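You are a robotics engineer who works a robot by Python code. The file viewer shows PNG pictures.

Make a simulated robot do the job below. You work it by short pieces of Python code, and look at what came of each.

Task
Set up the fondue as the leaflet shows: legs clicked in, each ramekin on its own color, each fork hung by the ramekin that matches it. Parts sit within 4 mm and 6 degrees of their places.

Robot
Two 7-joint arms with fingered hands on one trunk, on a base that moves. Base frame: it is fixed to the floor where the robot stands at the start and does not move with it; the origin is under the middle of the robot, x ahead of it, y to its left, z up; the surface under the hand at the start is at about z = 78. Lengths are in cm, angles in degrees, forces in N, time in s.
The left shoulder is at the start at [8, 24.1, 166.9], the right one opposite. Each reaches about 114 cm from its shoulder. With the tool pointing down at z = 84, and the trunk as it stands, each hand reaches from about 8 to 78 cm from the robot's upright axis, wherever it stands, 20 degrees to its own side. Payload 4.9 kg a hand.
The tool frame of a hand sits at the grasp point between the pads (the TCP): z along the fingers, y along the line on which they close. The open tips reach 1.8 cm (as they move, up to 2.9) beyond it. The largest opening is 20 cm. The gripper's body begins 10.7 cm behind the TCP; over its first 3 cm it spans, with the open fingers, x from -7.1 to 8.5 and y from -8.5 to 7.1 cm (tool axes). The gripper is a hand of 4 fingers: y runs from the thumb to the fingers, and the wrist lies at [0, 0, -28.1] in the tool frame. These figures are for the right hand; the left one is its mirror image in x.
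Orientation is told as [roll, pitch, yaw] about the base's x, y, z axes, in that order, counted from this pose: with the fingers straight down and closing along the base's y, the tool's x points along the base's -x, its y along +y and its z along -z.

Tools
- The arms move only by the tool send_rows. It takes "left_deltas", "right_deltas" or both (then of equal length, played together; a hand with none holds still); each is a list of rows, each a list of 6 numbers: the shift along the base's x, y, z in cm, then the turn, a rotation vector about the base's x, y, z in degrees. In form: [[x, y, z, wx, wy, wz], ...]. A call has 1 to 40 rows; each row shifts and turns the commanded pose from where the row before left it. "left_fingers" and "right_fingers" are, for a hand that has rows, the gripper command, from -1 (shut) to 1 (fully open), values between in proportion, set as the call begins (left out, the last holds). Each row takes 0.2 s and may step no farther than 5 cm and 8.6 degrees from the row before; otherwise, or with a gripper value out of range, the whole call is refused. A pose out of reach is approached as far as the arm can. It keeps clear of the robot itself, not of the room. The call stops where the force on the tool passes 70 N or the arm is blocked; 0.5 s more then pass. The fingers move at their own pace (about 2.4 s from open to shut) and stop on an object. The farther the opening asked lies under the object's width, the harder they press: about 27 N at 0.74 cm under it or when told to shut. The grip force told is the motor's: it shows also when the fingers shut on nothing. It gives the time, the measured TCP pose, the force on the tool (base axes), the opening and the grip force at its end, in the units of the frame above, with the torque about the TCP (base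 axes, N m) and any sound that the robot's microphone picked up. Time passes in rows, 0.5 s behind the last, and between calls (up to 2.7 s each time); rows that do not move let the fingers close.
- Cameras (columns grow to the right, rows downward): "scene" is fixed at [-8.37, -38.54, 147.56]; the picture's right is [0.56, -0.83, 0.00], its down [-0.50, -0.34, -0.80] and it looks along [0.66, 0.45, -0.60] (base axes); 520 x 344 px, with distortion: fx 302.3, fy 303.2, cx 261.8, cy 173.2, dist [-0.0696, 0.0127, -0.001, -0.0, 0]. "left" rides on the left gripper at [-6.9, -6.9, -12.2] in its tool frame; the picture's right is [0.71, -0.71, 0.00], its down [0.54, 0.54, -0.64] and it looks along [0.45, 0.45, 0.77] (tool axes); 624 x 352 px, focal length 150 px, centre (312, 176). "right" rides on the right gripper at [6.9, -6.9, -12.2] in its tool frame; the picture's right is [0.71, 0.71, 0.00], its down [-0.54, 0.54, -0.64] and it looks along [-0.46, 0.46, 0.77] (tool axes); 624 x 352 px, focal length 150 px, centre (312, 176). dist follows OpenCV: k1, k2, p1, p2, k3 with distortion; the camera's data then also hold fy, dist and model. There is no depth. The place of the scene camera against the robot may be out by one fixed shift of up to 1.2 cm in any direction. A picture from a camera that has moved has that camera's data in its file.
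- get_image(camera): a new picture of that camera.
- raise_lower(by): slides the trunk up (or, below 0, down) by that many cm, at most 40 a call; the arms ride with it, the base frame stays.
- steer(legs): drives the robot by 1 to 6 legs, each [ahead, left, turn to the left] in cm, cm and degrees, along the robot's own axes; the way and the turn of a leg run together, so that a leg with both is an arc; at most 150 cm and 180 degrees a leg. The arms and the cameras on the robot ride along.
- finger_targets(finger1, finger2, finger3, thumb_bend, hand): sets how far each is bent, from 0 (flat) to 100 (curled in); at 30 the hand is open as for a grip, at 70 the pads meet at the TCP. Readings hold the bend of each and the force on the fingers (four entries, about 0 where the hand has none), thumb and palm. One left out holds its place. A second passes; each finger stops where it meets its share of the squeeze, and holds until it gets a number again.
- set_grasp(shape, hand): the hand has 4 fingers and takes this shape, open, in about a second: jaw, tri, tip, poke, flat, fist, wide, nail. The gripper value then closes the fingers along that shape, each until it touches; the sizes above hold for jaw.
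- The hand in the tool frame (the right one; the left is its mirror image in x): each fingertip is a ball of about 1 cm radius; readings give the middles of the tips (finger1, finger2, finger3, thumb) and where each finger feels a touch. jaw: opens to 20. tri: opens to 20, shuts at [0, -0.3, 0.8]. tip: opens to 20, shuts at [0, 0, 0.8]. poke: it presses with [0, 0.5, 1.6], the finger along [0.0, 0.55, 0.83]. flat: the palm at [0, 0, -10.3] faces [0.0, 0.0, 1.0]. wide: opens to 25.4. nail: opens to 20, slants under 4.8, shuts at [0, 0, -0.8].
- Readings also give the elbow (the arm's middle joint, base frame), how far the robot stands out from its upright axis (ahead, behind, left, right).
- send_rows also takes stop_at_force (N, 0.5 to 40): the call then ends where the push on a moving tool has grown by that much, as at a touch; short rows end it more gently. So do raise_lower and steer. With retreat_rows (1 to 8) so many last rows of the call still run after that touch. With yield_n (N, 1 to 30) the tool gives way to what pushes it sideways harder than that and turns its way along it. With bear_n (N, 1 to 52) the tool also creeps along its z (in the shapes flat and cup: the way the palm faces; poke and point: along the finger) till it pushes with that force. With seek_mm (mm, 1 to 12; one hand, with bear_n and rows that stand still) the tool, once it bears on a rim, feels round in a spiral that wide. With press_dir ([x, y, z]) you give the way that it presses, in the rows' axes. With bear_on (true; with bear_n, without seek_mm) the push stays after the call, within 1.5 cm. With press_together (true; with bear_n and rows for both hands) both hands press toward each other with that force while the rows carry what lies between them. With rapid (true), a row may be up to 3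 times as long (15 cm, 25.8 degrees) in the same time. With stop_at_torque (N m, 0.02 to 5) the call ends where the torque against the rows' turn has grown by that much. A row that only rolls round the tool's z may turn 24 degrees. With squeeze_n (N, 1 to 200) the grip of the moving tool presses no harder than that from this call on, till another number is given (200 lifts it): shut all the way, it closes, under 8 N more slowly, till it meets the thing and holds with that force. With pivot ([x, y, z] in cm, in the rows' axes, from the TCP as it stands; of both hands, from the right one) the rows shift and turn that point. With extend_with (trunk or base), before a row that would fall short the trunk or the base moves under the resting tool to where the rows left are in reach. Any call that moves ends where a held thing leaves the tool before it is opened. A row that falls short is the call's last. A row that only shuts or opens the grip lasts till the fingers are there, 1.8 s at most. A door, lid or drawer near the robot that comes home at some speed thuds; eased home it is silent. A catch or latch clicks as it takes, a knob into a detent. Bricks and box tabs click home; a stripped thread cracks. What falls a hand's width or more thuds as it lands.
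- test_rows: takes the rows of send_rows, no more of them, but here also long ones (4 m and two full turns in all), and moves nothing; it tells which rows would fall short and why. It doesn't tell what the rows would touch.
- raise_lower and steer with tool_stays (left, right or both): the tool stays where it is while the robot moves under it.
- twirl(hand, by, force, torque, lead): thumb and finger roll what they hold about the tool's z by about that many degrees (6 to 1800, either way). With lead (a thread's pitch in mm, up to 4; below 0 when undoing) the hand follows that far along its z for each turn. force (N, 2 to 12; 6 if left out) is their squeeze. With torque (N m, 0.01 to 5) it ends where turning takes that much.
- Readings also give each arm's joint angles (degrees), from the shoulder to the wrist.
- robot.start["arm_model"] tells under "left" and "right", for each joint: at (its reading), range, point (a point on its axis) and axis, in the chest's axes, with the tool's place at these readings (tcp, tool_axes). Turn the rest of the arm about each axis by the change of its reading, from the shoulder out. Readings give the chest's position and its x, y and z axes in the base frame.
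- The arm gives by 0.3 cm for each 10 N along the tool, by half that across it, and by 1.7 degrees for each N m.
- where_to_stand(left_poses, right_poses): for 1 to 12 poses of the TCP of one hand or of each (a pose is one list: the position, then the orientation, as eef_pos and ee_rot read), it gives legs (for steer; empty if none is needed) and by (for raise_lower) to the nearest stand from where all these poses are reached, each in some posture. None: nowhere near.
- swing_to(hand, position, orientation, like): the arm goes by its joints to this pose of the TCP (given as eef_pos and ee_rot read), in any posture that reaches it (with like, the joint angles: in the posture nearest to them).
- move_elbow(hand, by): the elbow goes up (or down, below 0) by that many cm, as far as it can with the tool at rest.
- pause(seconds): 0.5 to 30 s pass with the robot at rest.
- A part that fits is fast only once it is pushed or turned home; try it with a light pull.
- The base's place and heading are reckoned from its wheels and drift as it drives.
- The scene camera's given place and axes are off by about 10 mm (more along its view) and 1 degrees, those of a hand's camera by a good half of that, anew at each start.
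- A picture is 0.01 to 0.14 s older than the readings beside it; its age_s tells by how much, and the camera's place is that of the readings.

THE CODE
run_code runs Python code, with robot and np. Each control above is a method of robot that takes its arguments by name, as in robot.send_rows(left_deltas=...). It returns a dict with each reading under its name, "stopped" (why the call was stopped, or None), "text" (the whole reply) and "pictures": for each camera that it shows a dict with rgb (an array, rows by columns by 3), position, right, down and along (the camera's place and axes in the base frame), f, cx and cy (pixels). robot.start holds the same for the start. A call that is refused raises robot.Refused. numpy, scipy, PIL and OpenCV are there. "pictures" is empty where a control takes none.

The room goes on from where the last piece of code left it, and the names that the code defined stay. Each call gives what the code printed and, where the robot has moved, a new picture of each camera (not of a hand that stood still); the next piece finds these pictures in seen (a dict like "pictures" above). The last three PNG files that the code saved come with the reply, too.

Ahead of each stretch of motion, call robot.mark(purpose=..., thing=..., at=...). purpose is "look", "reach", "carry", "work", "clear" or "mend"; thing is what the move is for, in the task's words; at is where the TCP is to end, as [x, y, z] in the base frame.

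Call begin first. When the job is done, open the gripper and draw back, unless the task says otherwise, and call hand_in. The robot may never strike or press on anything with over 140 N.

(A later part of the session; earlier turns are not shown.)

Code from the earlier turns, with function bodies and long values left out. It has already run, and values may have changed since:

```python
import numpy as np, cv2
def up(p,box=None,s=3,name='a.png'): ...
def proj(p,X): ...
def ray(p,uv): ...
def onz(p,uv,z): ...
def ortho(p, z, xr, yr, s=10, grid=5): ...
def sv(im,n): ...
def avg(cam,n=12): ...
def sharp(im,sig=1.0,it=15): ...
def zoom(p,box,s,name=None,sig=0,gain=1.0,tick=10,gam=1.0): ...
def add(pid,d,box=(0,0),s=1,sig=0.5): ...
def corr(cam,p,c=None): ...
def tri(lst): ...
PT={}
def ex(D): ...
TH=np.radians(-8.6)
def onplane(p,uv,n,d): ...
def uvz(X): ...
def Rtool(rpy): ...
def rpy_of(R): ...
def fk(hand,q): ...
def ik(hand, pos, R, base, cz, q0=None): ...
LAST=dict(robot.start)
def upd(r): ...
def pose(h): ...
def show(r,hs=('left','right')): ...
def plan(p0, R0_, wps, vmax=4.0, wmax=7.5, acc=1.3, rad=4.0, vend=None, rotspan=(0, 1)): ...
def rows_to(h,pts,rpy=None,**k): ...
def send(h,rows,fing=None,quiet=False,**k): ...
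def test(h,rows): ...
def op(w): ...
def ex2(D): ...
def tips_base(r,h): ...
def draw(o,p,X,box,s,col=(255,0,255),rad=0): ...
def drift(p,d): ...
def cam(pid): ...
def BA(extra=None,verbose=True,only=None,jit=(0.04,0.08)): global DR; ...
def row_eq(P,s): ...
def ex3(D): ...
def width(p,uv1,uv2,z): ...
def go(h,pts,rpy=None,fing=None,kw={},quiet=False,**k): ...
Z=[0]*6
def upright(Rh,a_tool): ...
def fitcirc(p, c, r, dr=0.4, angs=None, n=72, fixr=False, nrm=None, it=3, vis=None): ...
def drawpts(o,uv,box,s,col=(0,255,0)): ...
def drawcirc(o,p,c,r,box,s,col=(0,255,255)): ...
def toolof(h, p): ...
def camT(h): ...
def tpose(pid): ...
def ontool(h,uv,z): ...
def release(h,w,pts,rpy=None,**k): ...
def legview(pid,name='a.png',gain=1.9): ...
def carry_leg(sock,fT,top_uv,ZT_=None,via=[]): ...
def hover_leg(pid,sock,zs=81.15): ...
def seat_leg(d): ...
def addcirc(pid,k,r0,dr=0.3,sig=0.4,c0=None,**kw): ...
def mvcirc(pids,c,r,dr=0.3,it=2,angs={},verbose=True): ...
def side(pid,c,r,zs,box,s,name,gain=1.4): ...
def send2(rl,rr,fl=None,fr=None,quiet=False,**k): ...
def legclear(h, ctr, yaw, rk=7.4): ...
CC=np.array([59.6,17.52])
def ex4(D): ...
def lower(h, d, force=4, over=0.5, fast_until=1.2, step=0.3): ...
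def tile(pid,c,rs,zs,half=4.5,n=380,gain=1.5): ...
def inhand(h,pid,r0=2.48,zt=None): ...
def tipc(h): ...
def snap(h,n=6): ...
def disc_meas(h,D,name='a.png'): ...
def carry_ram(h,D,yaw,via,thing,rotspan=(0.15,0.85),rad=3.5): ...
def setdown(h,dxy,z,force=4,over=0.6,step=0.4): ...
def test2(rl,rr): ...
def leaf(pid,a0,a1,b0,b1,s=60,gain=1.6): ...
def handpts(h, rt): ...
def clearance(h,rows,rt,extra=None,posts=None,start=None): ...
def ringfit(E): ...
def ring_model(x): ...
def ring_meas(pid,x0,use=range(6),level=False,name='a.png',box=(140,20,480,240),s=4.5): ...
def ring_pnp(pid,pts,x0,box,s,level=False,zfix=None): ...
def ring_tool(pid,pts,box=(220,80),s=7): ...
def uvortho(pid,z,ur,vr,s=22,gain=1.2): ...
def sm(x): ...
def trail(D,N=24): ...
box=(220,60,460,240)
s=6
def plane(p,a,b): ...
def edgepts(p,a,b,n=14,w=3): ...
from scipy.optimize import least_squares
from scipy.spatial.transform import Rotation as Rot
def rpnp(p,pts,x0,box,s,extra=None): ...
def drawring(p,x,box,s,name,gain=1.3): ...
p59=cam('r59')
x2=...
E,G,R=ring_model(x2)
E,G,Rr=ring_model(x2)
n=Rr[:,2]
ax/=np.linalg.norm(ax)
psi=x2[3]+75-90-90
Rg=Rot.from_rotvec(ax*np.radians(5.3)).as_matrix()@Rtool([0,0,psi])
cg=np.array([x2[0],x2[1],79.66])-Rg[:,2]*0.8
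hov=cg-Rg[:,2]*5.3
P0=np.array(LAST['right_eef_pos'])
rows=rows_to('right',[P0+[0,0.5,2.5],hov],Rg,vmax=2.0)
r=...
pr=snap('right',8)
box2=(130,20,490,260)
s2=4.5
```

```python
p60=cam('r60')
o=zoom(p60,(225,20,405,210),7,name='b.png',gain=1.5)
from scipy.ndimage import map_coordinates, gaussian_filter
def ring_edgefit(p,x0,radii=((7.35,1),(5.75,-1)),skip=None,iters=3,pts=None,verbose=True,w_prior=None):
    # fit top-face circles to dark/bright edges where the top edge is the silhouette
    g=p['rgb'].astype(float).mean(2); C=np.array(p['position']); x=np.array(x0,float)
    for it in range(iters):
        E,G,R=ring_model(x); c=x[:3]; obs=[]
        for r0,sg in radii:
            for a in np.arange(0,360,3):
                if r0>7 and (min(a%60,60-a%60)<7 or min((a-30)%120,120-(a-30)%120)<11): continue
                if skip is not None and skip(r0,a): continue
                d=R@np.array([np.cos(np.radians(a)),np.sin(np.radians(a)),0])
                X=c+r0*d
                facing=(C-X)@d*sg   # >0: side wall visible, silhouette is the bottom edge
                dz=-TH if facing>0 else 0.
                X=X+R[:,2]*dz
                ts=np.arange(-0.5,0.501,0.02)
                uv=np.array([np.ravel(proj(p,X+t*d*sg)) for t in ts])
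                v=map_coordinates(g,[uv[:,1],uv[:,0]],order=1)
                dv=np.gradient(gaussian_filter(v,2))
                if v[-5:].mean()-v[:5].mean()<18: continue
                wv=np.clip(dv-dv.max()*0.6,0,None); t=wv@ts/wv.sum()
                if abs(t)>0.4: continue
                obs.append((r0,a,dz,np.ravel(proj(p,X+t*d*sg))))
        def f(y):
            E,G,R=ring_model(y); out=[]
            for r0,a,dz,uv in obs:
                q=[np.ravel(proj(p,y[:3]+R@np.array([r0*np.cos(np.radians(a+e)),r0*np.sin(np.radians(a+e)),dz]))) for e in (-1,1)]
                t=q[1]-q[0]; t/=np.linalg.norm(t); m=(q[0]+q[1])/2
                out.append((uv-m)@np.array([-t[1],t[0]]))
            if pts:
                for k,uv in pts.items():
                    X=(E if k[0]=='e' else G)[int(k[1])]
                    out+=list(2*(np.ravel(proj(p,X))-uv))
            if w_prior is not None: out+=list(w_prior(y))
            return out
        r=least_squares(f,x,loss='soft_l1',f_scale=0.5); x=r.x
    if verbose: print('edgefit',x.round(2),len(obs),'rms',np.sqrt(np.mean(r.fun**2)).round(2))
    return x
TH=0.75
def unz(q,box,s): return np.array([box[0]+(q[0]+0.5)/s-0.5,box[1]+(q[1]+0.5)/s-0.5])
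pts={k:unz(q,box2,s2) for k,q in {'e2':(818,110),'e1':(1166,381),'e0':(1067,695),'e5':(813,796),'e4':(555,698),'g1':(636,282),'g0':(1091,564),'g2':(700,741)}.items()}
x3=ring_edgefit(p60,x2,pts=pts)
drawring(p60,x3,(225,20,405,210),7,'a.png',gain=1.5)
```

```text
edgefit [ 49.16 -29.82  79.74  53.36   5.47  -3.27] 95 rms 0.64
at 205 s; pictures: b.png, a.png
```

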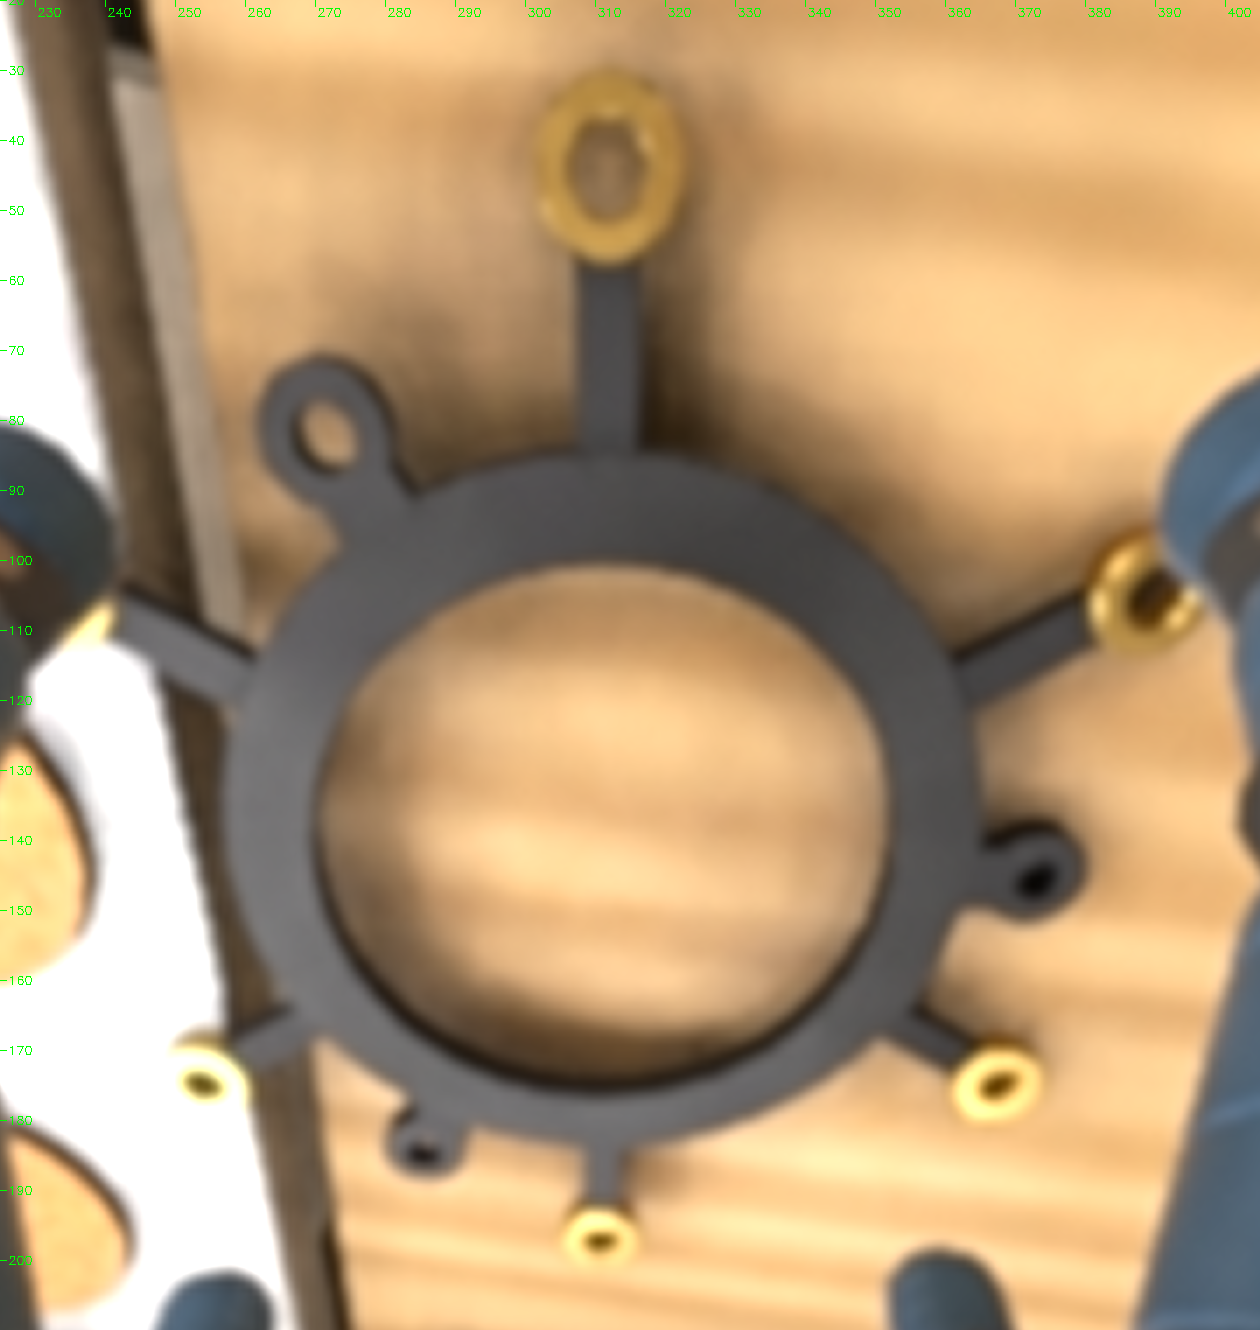

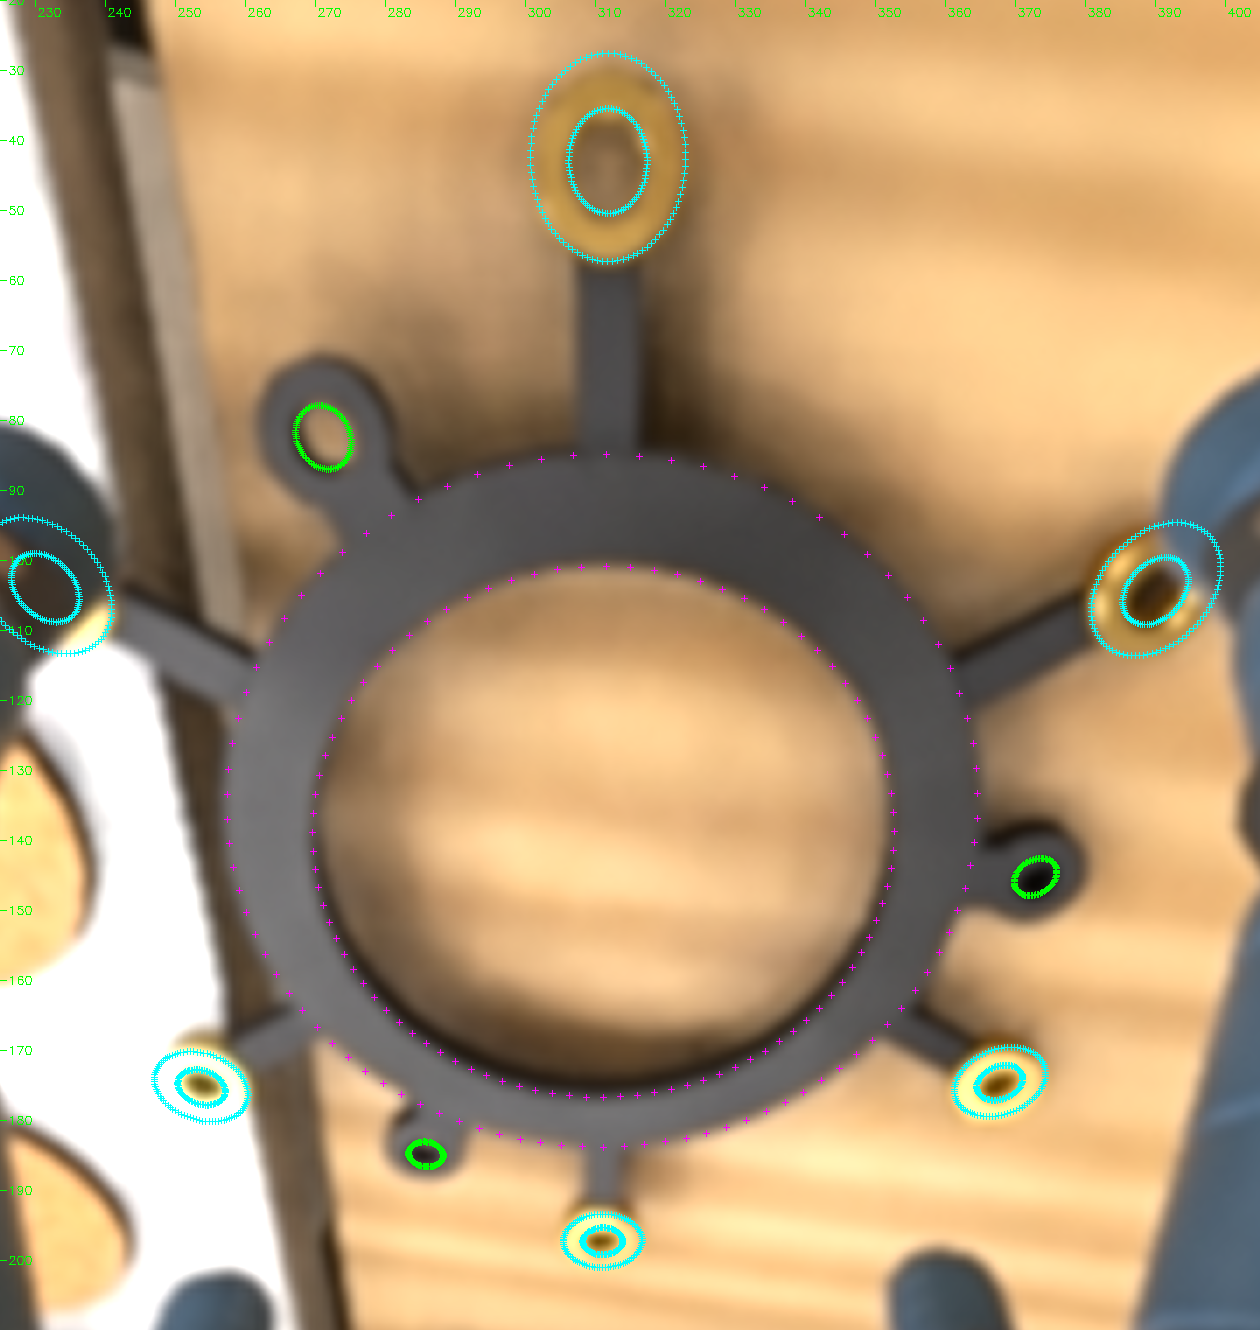

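```python
tp=tpose('r60'); print(tp)
Pt,Rt=np.array(tp[0]),np.array(tp[1])
ct=Rt.T@(x3[:3]-Pt); print('ring centre in tool',ct.round(2))
lat=Rt@np.array([ct[0],ct[1],0]); zt=Rt[:,2]
rows=[list(lat*0.5+zt*0.6)+[0,0,0],list(lat*0.5+zt*1.1)+[0,0,0],list(zt*1.2)+[0,0,0],list(zt*0.9)+[0,0,0]]
r=send('right',rows,fing=op(16.8))
rows=[list(zt*0.4)+[0,0,0]]*2+[list(zt*0.15)+[0,0,0]]*8
r=send('right',rows,stop_at_force=3)
pr=snap('right',8); print(pr)
drawring(cam(pr),x3,(130,20,490,260),4.5,'a.png')
```

```text
(array([ 49.23841168, -29.41854462,  85.78901709]), array([[-0.62314264,  0.78192494, -0.0169307 ],
       [ 0.77974077,  0.61942773, -0.09117907],
       [-0.06080784, -0.07001913, -0.99569058]]))
ring centre in tool [0.1  0.12 6.06]
t 206.5 stopped: None
right [49.13, -29.56, 81.96] [-4.1, -3.5, -51.4] F [-0.1, 0.5, 0.5] T [0.02, 0.0, -0.01] w 16.26 g 0.1
   bend [39.0, 40.0, 39.0, 37.0] ff [0.0, 0.0, 0.0, 0.0, 0.0, 0.0] tips [[8.61, 0.02, 0.87], [0.01, 8.6, 0.95], [-8.67, 0.0, 1.05], [0.03, -9.05, 0.9]] q [1.6, -12.3, 14.6, 90.3, -2.1, -77.0, -62.5] el [13.74, -10.08, 122.3]
  > right joints allow a turn about the tool's z of: [240.0, -180.0]
  > stops so far: 2, the hardest at 132 N
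t 208.7 stopped: stopped in row 9 (right hand): the force on the tool changed by as much as was asked; the commanded pose now lies on the row's line, as far along as the tool got
right [49.16, -29.73, 80.57] [-3.9, -3.4, -51.3] F [-0.6, -0.8, 1.7] T [0.04, -0.06, 0.01] w 16.42 g 0.1
   bend [36.0, 37.0, 37.0, 38.0] ff [0.0, 0.8, 0.1, 0.0, 0.1, 0.0] tips [[9.46, -0.01, 0.83], [0.01, 9.28, 0.89], [-9.31, -0.01, 0.77], [-0.03, -9.37, 0.82]] q [1.7, -11.6, 14.9, 87.6, -2.1, -74.9, -62.9] el [14.23, -10.02, 121.98]
  > right_touch: [-, [0.58, 9.72, 1.93], -, -]
  > right joints allow a turn about the tool's z of: [240.0, -180.0]
  > stops so far: 2, the hardest at 132 N
  > stopped in row 9 (right hand): the force on the tool changed by as much as was asked; the commanded pose now lies on the row's line, as far along as the tool got
r61
at 209 s; pictures: scene, right, a.png
```

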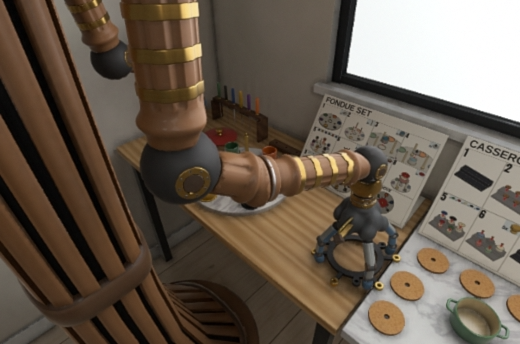

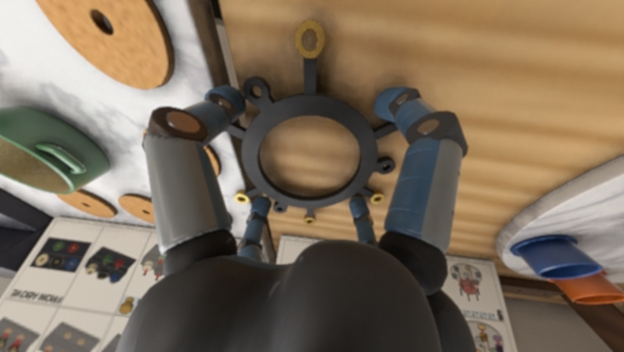

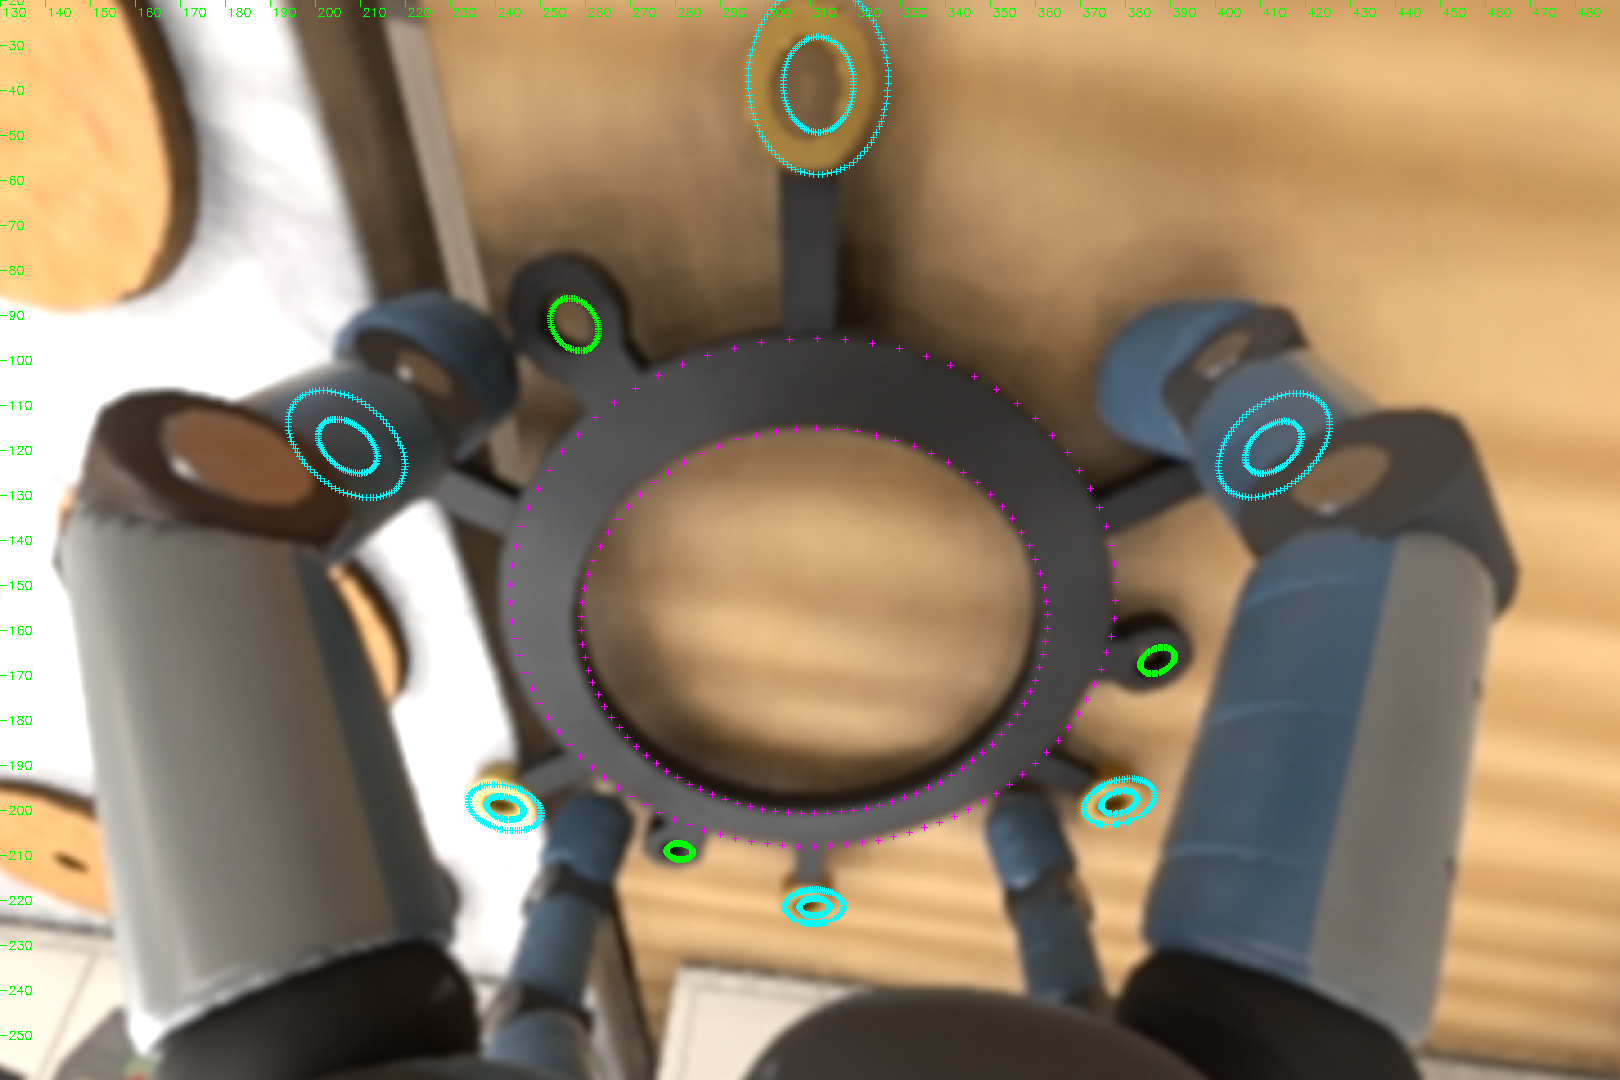

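```python
r=send('right',[Z]*6,fing=-1,squeeze_n=200)
pr=snap('right',8); print(pr)
drawring(cam(pr),x3,(130,20,490,260),4.5,'a.png')
```

```text
t 211.2 stopped: None
right [49.13, -29.65, 80.5] [-4.3, -3.5, -51.3] F [-0.4, 1.3, -0.2] T [-0.06, 0.01, -0.02] w 14.02 g 26.9
   bend [42.0, 42.0, 41.0, 42.0] ff [24.7, 24.2, 24.2, 0.1, 23.2, 0.0] tips [[7.98, -0.05, 0.7], [0.01, 7.87, 0.74], [-8.13, 0.05, 0.73], [0.05, -8.18, 0.75]] q [1.6, -11.6, 14.7, 87.6, -2.4, -75.0, -62.5] el [14.23, -10.02, 121.98]
  > left_mean force: [0.1, -0.1, 0.01]
  > right_mean force: [-0.54, 0.52, 0.19]
  > right_touch: [[7.29, 0.08, 0.72], [0.13, 7.32, 0.75], [-7.44, -0.07, 0.79], [-0.16, -7.59, 0.8]]
  > right joints allow a turn about the tool's z of: [240.0, -180.0]
  > stops so far: 2, the hardest at 132 N
r62
at 211 s; pictures: scene, right, a.png
```

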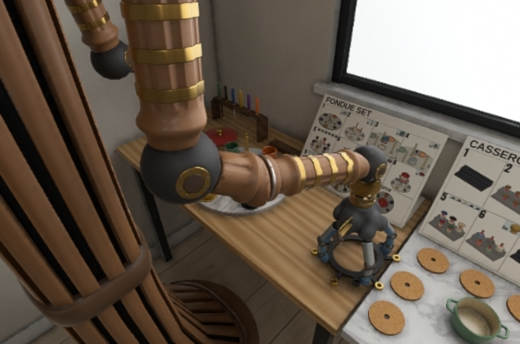

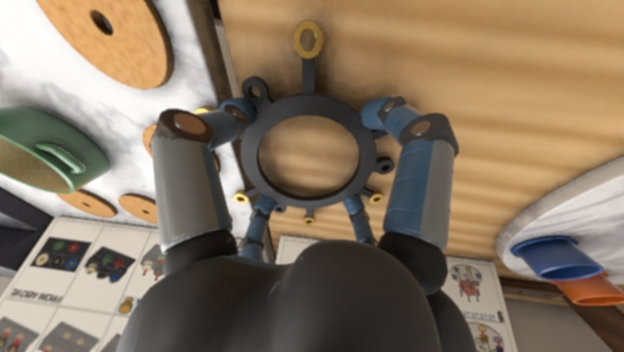

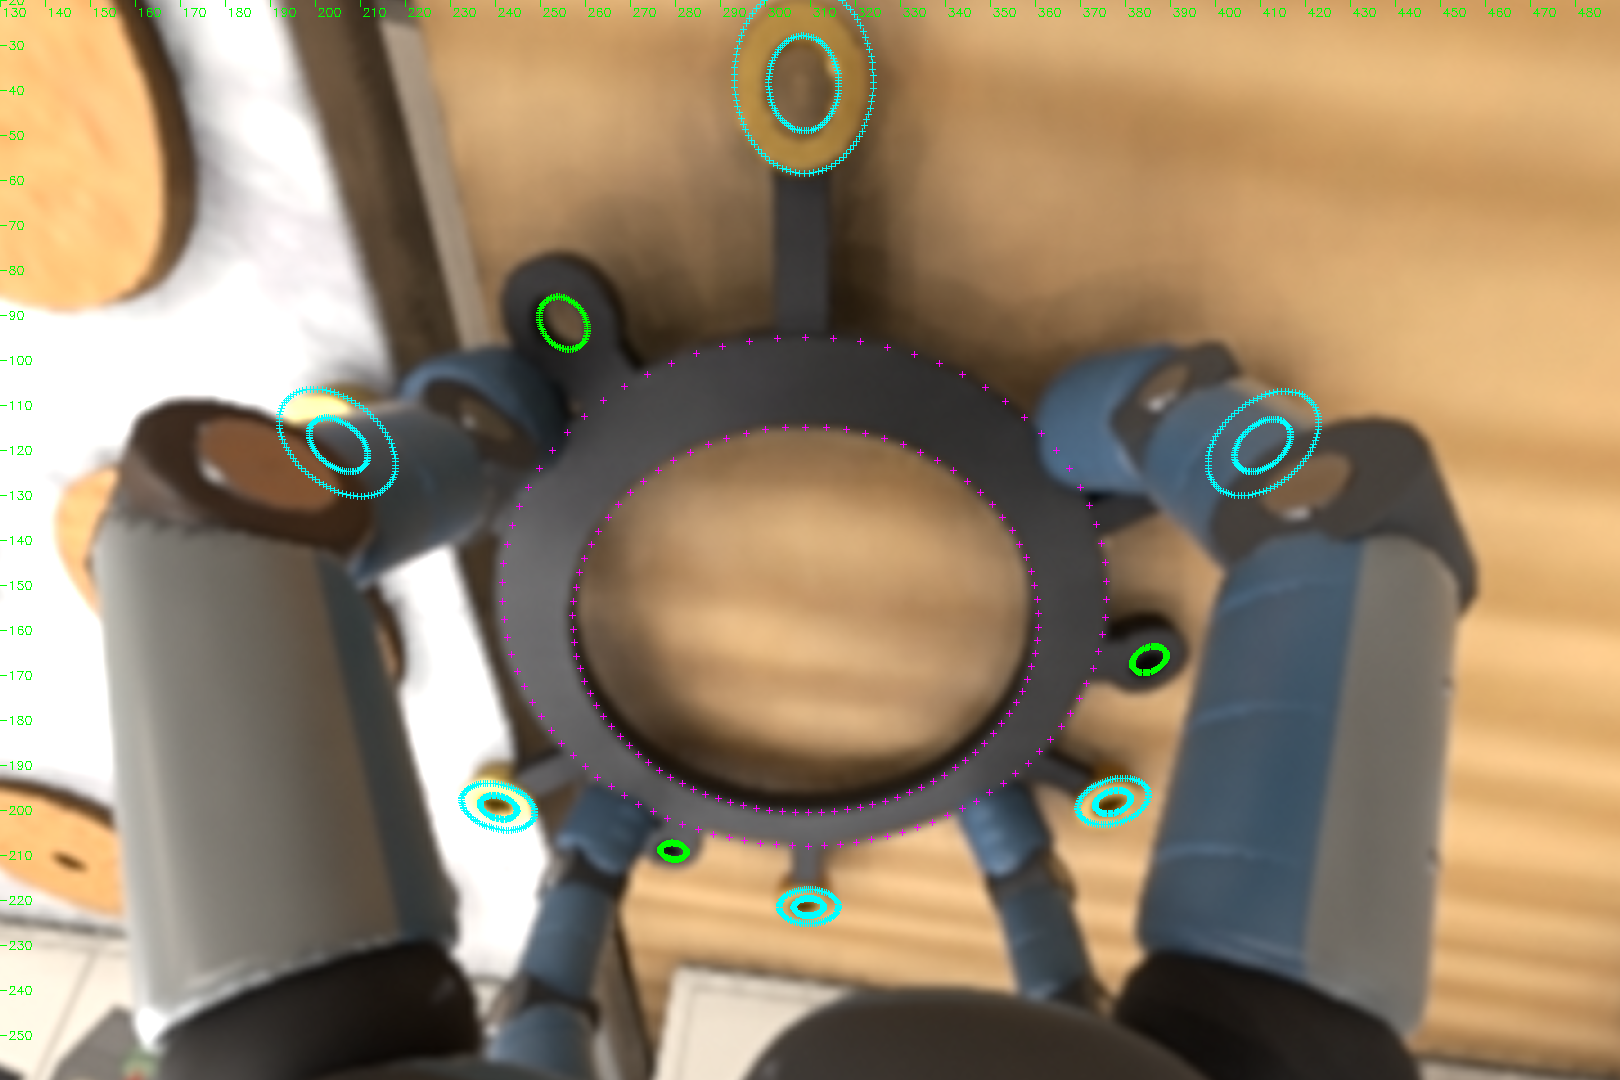

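```python
robot.mark(purpose='carry',thing='ring',at=[59.6,17.5,92.5])
r=send('right',[[0,0,0.2,0,0,0],[0,0,0.4,0,0,0],[0,0,0.5,0,0,0],[0,0,0.4,0,0,0],Z,Z])
pr=snap('right',8); print(pr)
def ring_in_tool(pid,x):
    Pt,Rt=tpose(pid); E,G,R=ring_model(x)
    return Rt.T@(x[:3]-Pt), Rt.T@R
def ring_from_tool(pid,rel):
    Pt,Rt=tpose(pid); R=Rt@rel[1]; c=Pt+Rt@rel[0]
    return np.r_[c,Rot.from_matrix(R).as_euler('ZYX',degrees=True)]
rel62=ring_in_tool('r62',x3)
xg=ring_from_tool(pr,rel62)
drawring(cam(pr),xg,(130,20,490,260),4.5,'a.png')
```

```text
t 212.7 stopped: None
right [49.15, -29.9, 82.02] [-4.2, -3.4, -51.4] F [0.2, 0.4, -7.2] T [0.04, 0.02, 0.01] w 14.02 g 26.3
   bend [42.0, 42.0, 41.0, 42.0] ff [25.0, 23.7, 25.0, 0.0, 23.7, 0.0] tips [[7.98, -0.05, 0.7], [0.01, 7.87, 0.74], [-8.13, 0.05, 0.73], [0.05, -8.18, 0.75]] q [1.7, -12.3, 14.8, 90.4, -2.1, -77.1, -62.7] el [13.47, -9.84, 122.31]
  > left_mean force: [-0.19, 0.3, -0.04]
  > right_mean force: [-0.27, 0.16, -7.25]
  > right_touch: [[7.28, -0.05, 0.82], [-0.02, 7.26, 0.76], [-7.5, -0.17, 0.82], [-0.08, -7.62, 0.76]]
  > right joints allow a turn about the tool's z of: [240.0, -180.0]
  > stops so far: 2, the hardest at 132 N
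r63
at 213 s; pictures: scene, right, a.png
```

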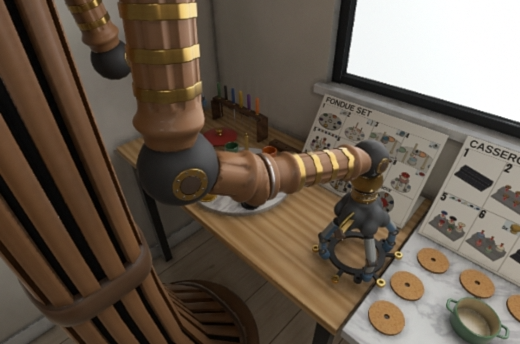

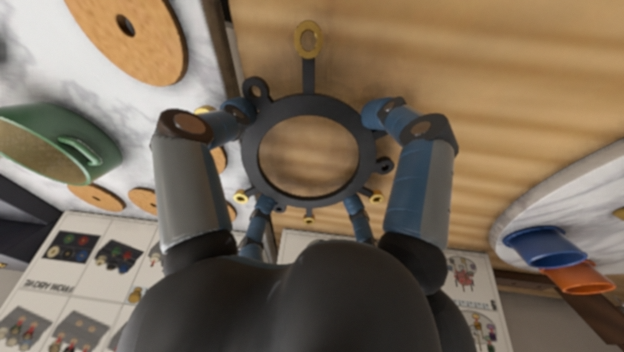

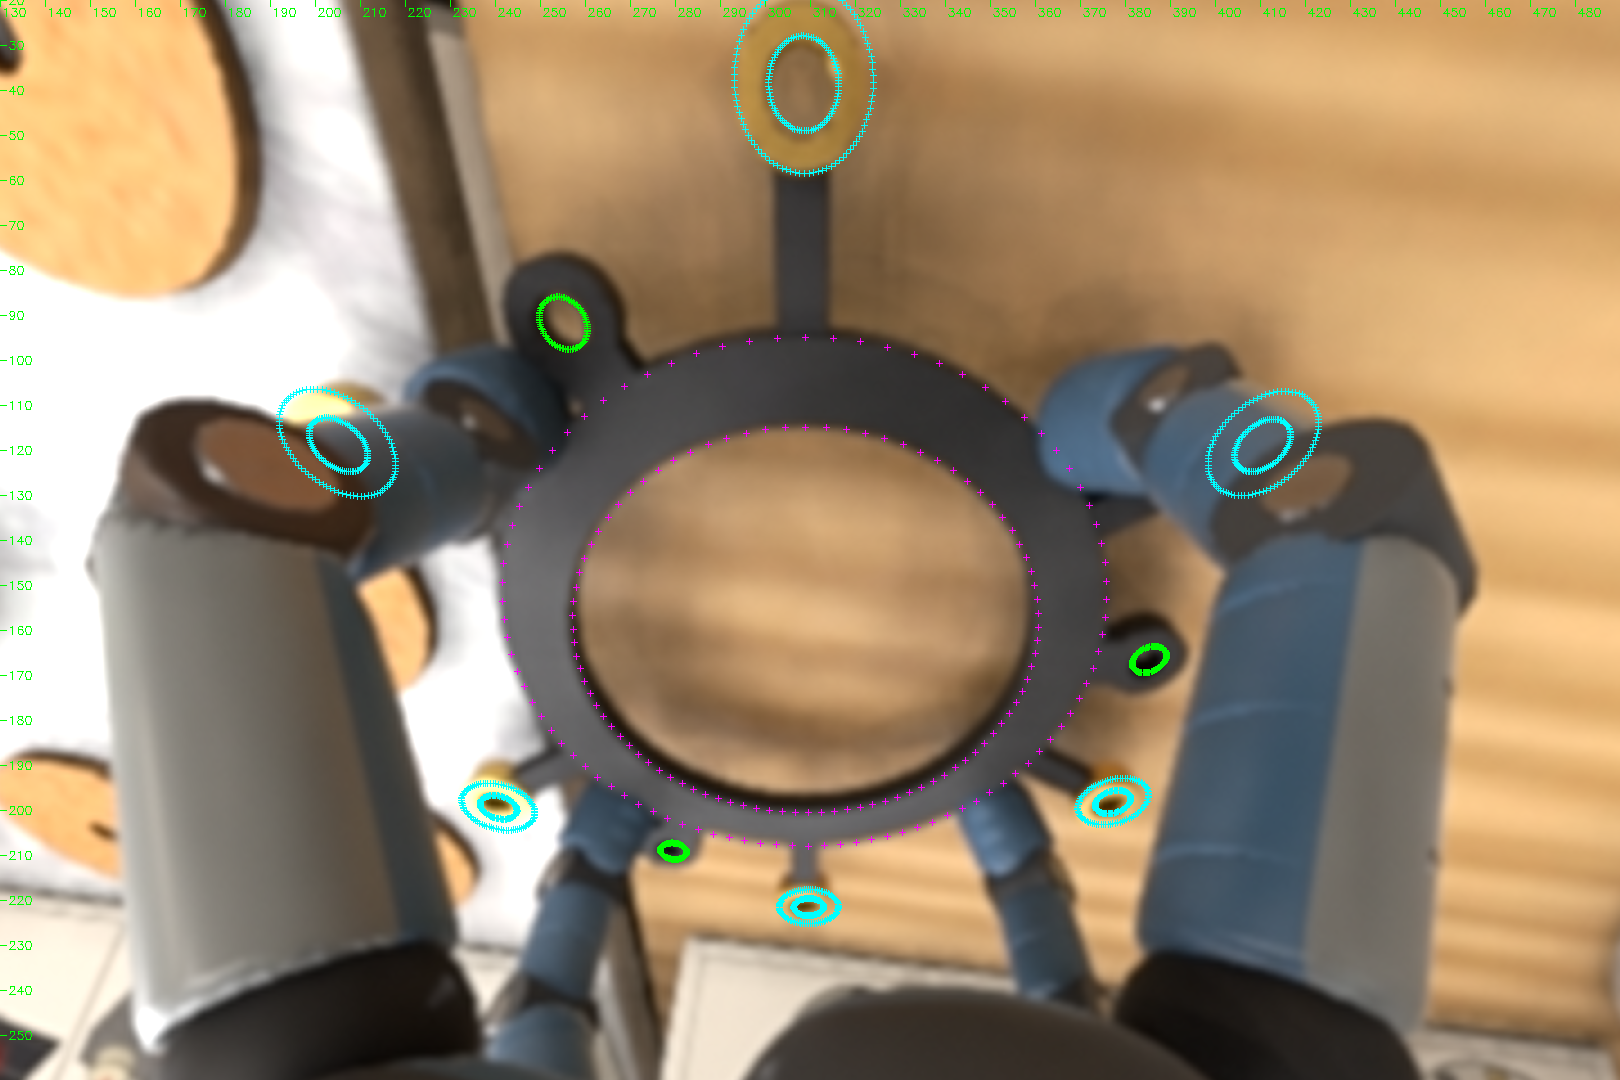

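```python
p63=cam('r63')
pts={k:unz(q,(130,20,490,260),4.5) for k,q in {'e2':(800,86),'e0':(1110,804),'e5':(807,906),'e4':(497,804),'g1':(563,321),'g0':(1148,661),'g2':(672,851)}.items()}
x4=ring_edgefit(p63,xg,pts=pts,skip=lambda r,a: r>7 and min((a-75)%90,90-(a-75)%90)<16)
rel=ring_in_tool('r63',x4); print(rel[0].round(2), rel[1].round(3)); print(rel62[0].round(2), rel62[1].round(3))
print({k:np.round(v,2).tolist() for k,v in PT.items()})
for yaw in (110.6,-9.4):
    Rring=Rot.from_euler('z',yaw,degrees=True).as_matrix()
    Rh=Rring@rel[1].T
    print(yaw,rpy_of(Rh))
    tgt=np.array([CC[0],CC[1],93.9])-Rh@rel[0]
    P0=np.array(LAST['right_eef_pos'])
    rows=rows_to('right',[P0+[0.5,2,7],[54,-10,97.5],[tgt[0],tgt[1]-2,97.5],tgt],Rh,vmax=3.2)
    print(len(rows),tgt); test('right',rows)
```

```text
edgefit [ 49.17 -30.08  81.2   53.27   5.27  -3.08] 148 rms 0.43
[-0.02 -0.17  0.88] [[ 0.256  0.966  0.015]
 [ 0.967 -0.257  0.006]
 [ 0.01   0.013 -1.   ]]
[ 0.03 -0.1   0.88] [[ 0.259  0.966  0.02 ]
 [ 0.966 -0.259  0.005]
 [ 0.01   0.018 -1.   ]]
{'C': [59.59, 17.54, 79.81], 'Db': [64.98, 3.32, 79.68], 'Dg': [69.17, 29.2, 79.68], 'Dk': [50.02, 5.76, 79.68], 'Do': [74.54, 15.05, 79.69], 'Dp': [54.22, 31.69, 79.69], 'Dy': [44.57, 19.95, 79.68], 'E1': [56.62, -14.42, 78.58], 'E2': [51.45, -4.98, 78.58], 'Foc': [87.48, 29.75, 89.05], 'Fot': [87.49, 29.68, 96.23], 'Fpc': [88.21, 34.62, 89.05], 'Fpt': [88.22, 34.51, 96.22], 'Fyt': [88.97, 39.42, 96.23], 'G1': [53.56, -9.95, 78.62], 'L1c': [85.4, 18.77, 80.03], 'L1t': [85.47, 18.71, 91.04], 'L2c': [84.58, 13.4, 80.04], 'L2t': [84.77, 13.46, 91.03], 'L3t': [84.02, 8.14, 91.03], 'Rb': [55.36, 51.3, 81.13], 'Rk': [53.0, 64.3, 81.11], 'Rp': [54.09, 43.01, 81.12], 'Ry': [47.84, 52.22, 81.12], 'SA': [52.8, 23.04, 80.67], 'SB': [58.18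, 8.82, 80.66], 'SC': [67.79, 20.58, 80.67], 'capk': [63.4, 47.28, 80.36], 'corner': [46.71, 75.96, 77.45], 'leafL': [74.21, 3.3, 78.21], 'lidk': [77.61, 43.32, 81.8], 'BU': [62.05, -28.42, 81.24], 'E3': [40.7, -4.73, 78.57], 'E4': [35.07, -13.89, 78.58], 'E5': [40.23, -23.35, 78.58], 'E6': [50.99, -23.62, 78.58], 'G2': [38.23, -9.61, 78.62], 'G3': [45.67, -22.94, 78.62], 'K1': [36.14, -42.37, 80.4], 'K2': [46.94, -44.16, 80.4], 'K3': [58.44, -48.05, 80.4], 'K4': [57.14, -58.94, 80.39], 'Rg': [42.5, -30.83, 81.11], 'Ro': [35.1, -29.8, 81.12], 'leafT': [89.01, 1.13, 104.14], 'sillB': [95.59, 8.91, 100.68], 'sillT': [96.02, 9.1, 103.21], 'tl3_0': [83.04, 17.03, 97.29], 'tl3_1': [87.45, 16.36, 97.24], 'tl3_2': [88.16, 20.84, 97.23], 'tl3_3': [83.58, 21.52, 97.26], 'Fbc': [89.71, 44.28, 89.04], 'Fbt': [89.67, 44.26, 96.24], 'Fgc': [91.21, 53.97, 89.05], 'Fgt': [91.2, 53.99, 96.25], 'Fkc': [90.47, 49.12, 89.04], 'Fkt': [90.46, 49.14, 96.27], 'Fyc': [88.96, 39.45, 89.05], 'L3c': [83.77, 8.02, 80.04], 'L1s': [85.88, 18.71, 89.8], 'blkL': [81.7, 5.62, 79.23], 'blkR': [83.88, 21.45, 80.03], 'tr1_0': [43.76, -34.0, 105.36], 'tr1_1': [49.19, -28.47, 105.36], 'tr1_2': [54.8, -33.96, 105.45], 'tr1_3': [49.21, -39.46, 105.23], 'TB': [58.22, 8.8, 91.98], 'TA': [52.8, 23.05, 91.98]}
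110.6 [0.34388371 0.88167337 5.73734035]
21 [59.57450154 17.68172041 94.78446564]
21 every row is in reach
right fingertips at the last pose, as now bent (base frame): [[51.6, 17.0, 94.1], [58.7, 25.8, 94.1], [67.6, 18.7, 93.9], [60.3, 9.7, 94.0]]
-9.4 [   0.34388371    0.88167337 -114.26265965]
20 [59.75280321 17.46122211 94.78446564]
20 every row is in reach
right fingertips at the last pose, as now bent (base frame): [[62.9, 25.0, 94.1], [66.9, 14.4, 94.1], [56.4, 10.3, 93.9], [52.2, 21.1, 93.9]]
at 213 s; pictures: scene
```

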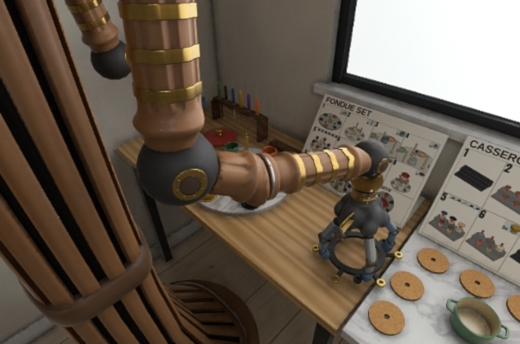

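```python
Rring=Rot.from_euler('z',110.7,degrees=True).as_matrix()
Rh=Rring@rel[1].T
tgt=np.array([59.59,17.48,93.9])-Rh@rel[0]
P0=np.array(LAST['right_eef_pos'])
rows=rows_to('right',[P0+[0.5,2,7],[54,-10,97.5],[tgt[0],tgt[1]-2,97.5],tgt],Rh,vmax=3.2)
path=P0+np.cumsum(np.array(rows)[:,:3],0)
d=np.linalg.norm(path[:,:2]-tgt[:2],axis=1)
print(np.c_[d,path[:,2]].round(1).tolist())
assert path[d<23,2].min()>94.6
robot.mark(purpose='carry',thing='ring',at=[float(tgt[0]),float(tgt[1]),92.6])
r=send('right',rows)
pr=snap('right',10); print(pr)
xh=ring_from_tool(pr,rel); print(xh.round(2))
drawring(cam(pr),xh,(130,20,490,260),4.5,'a.png')
zoom(cam(pr),(220,50,420,240),7,name='b.png',gain=1.4)
```

```text
[[48.5, 82.6], [48.0, 84.3], [47.0, 86.9], [45.1, 89.3], [42.5, 90.9], [39.8, 92.2], [37.0, 93.4], [34.2, 94.7], [31.5, 96.0], [28.6, 97.0], [25.6, 97.4], [22.5, 97.5], [19.5, 97.5], [16.4, 97.5], [13.4, 97.5], [10.3, 97.5], [7.3, 97.5], [4.3, 97.5], [1.6, 96.5], [0.4, 95.3], [0.0, 94.8]]
t 217.5 stopped: None
right [59.55, 17.86, 94.77] [0.3, 0.9, 6.0] F [0.1, 1.4, -7.9] T [0.02, 0.01, 0.02] w 14.02 g 26.4
   bend [42.0, 42.0, 41.0, 42.0] ff [25.3, 23.6, 24.8, 0.1, 24.6, 0.0] tips [[7.98, -0.05, 0.7], [0.01, 7.87, 0.74], [-8.11, -0.12, 0.76], [0.05, -8.18, 0.75]] q [-25.6, 4.3, -18.7, 92.2, 2.1, -96.7, -60.1] el [26.04, -6.86, 122.59]
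  > right_touch: [[7.36, -0.01, 0.84], [0.11, 7.25, 0.88], [-7.5, 0.03, 0.82], [-0.11, -7.58, 0.83]]
  > right joints allow a turn about the tool's z of: [230.0, -110.0]
  > stops so far: 2, the hardest at 132 N
r64
[ 5.9700e+01  1.7590e+01  9.4030e+01  1.1079e+02  1.2000e-01 -6.0000e-02]
at 217 s; pictures: scene, right, a.png, b.png
```

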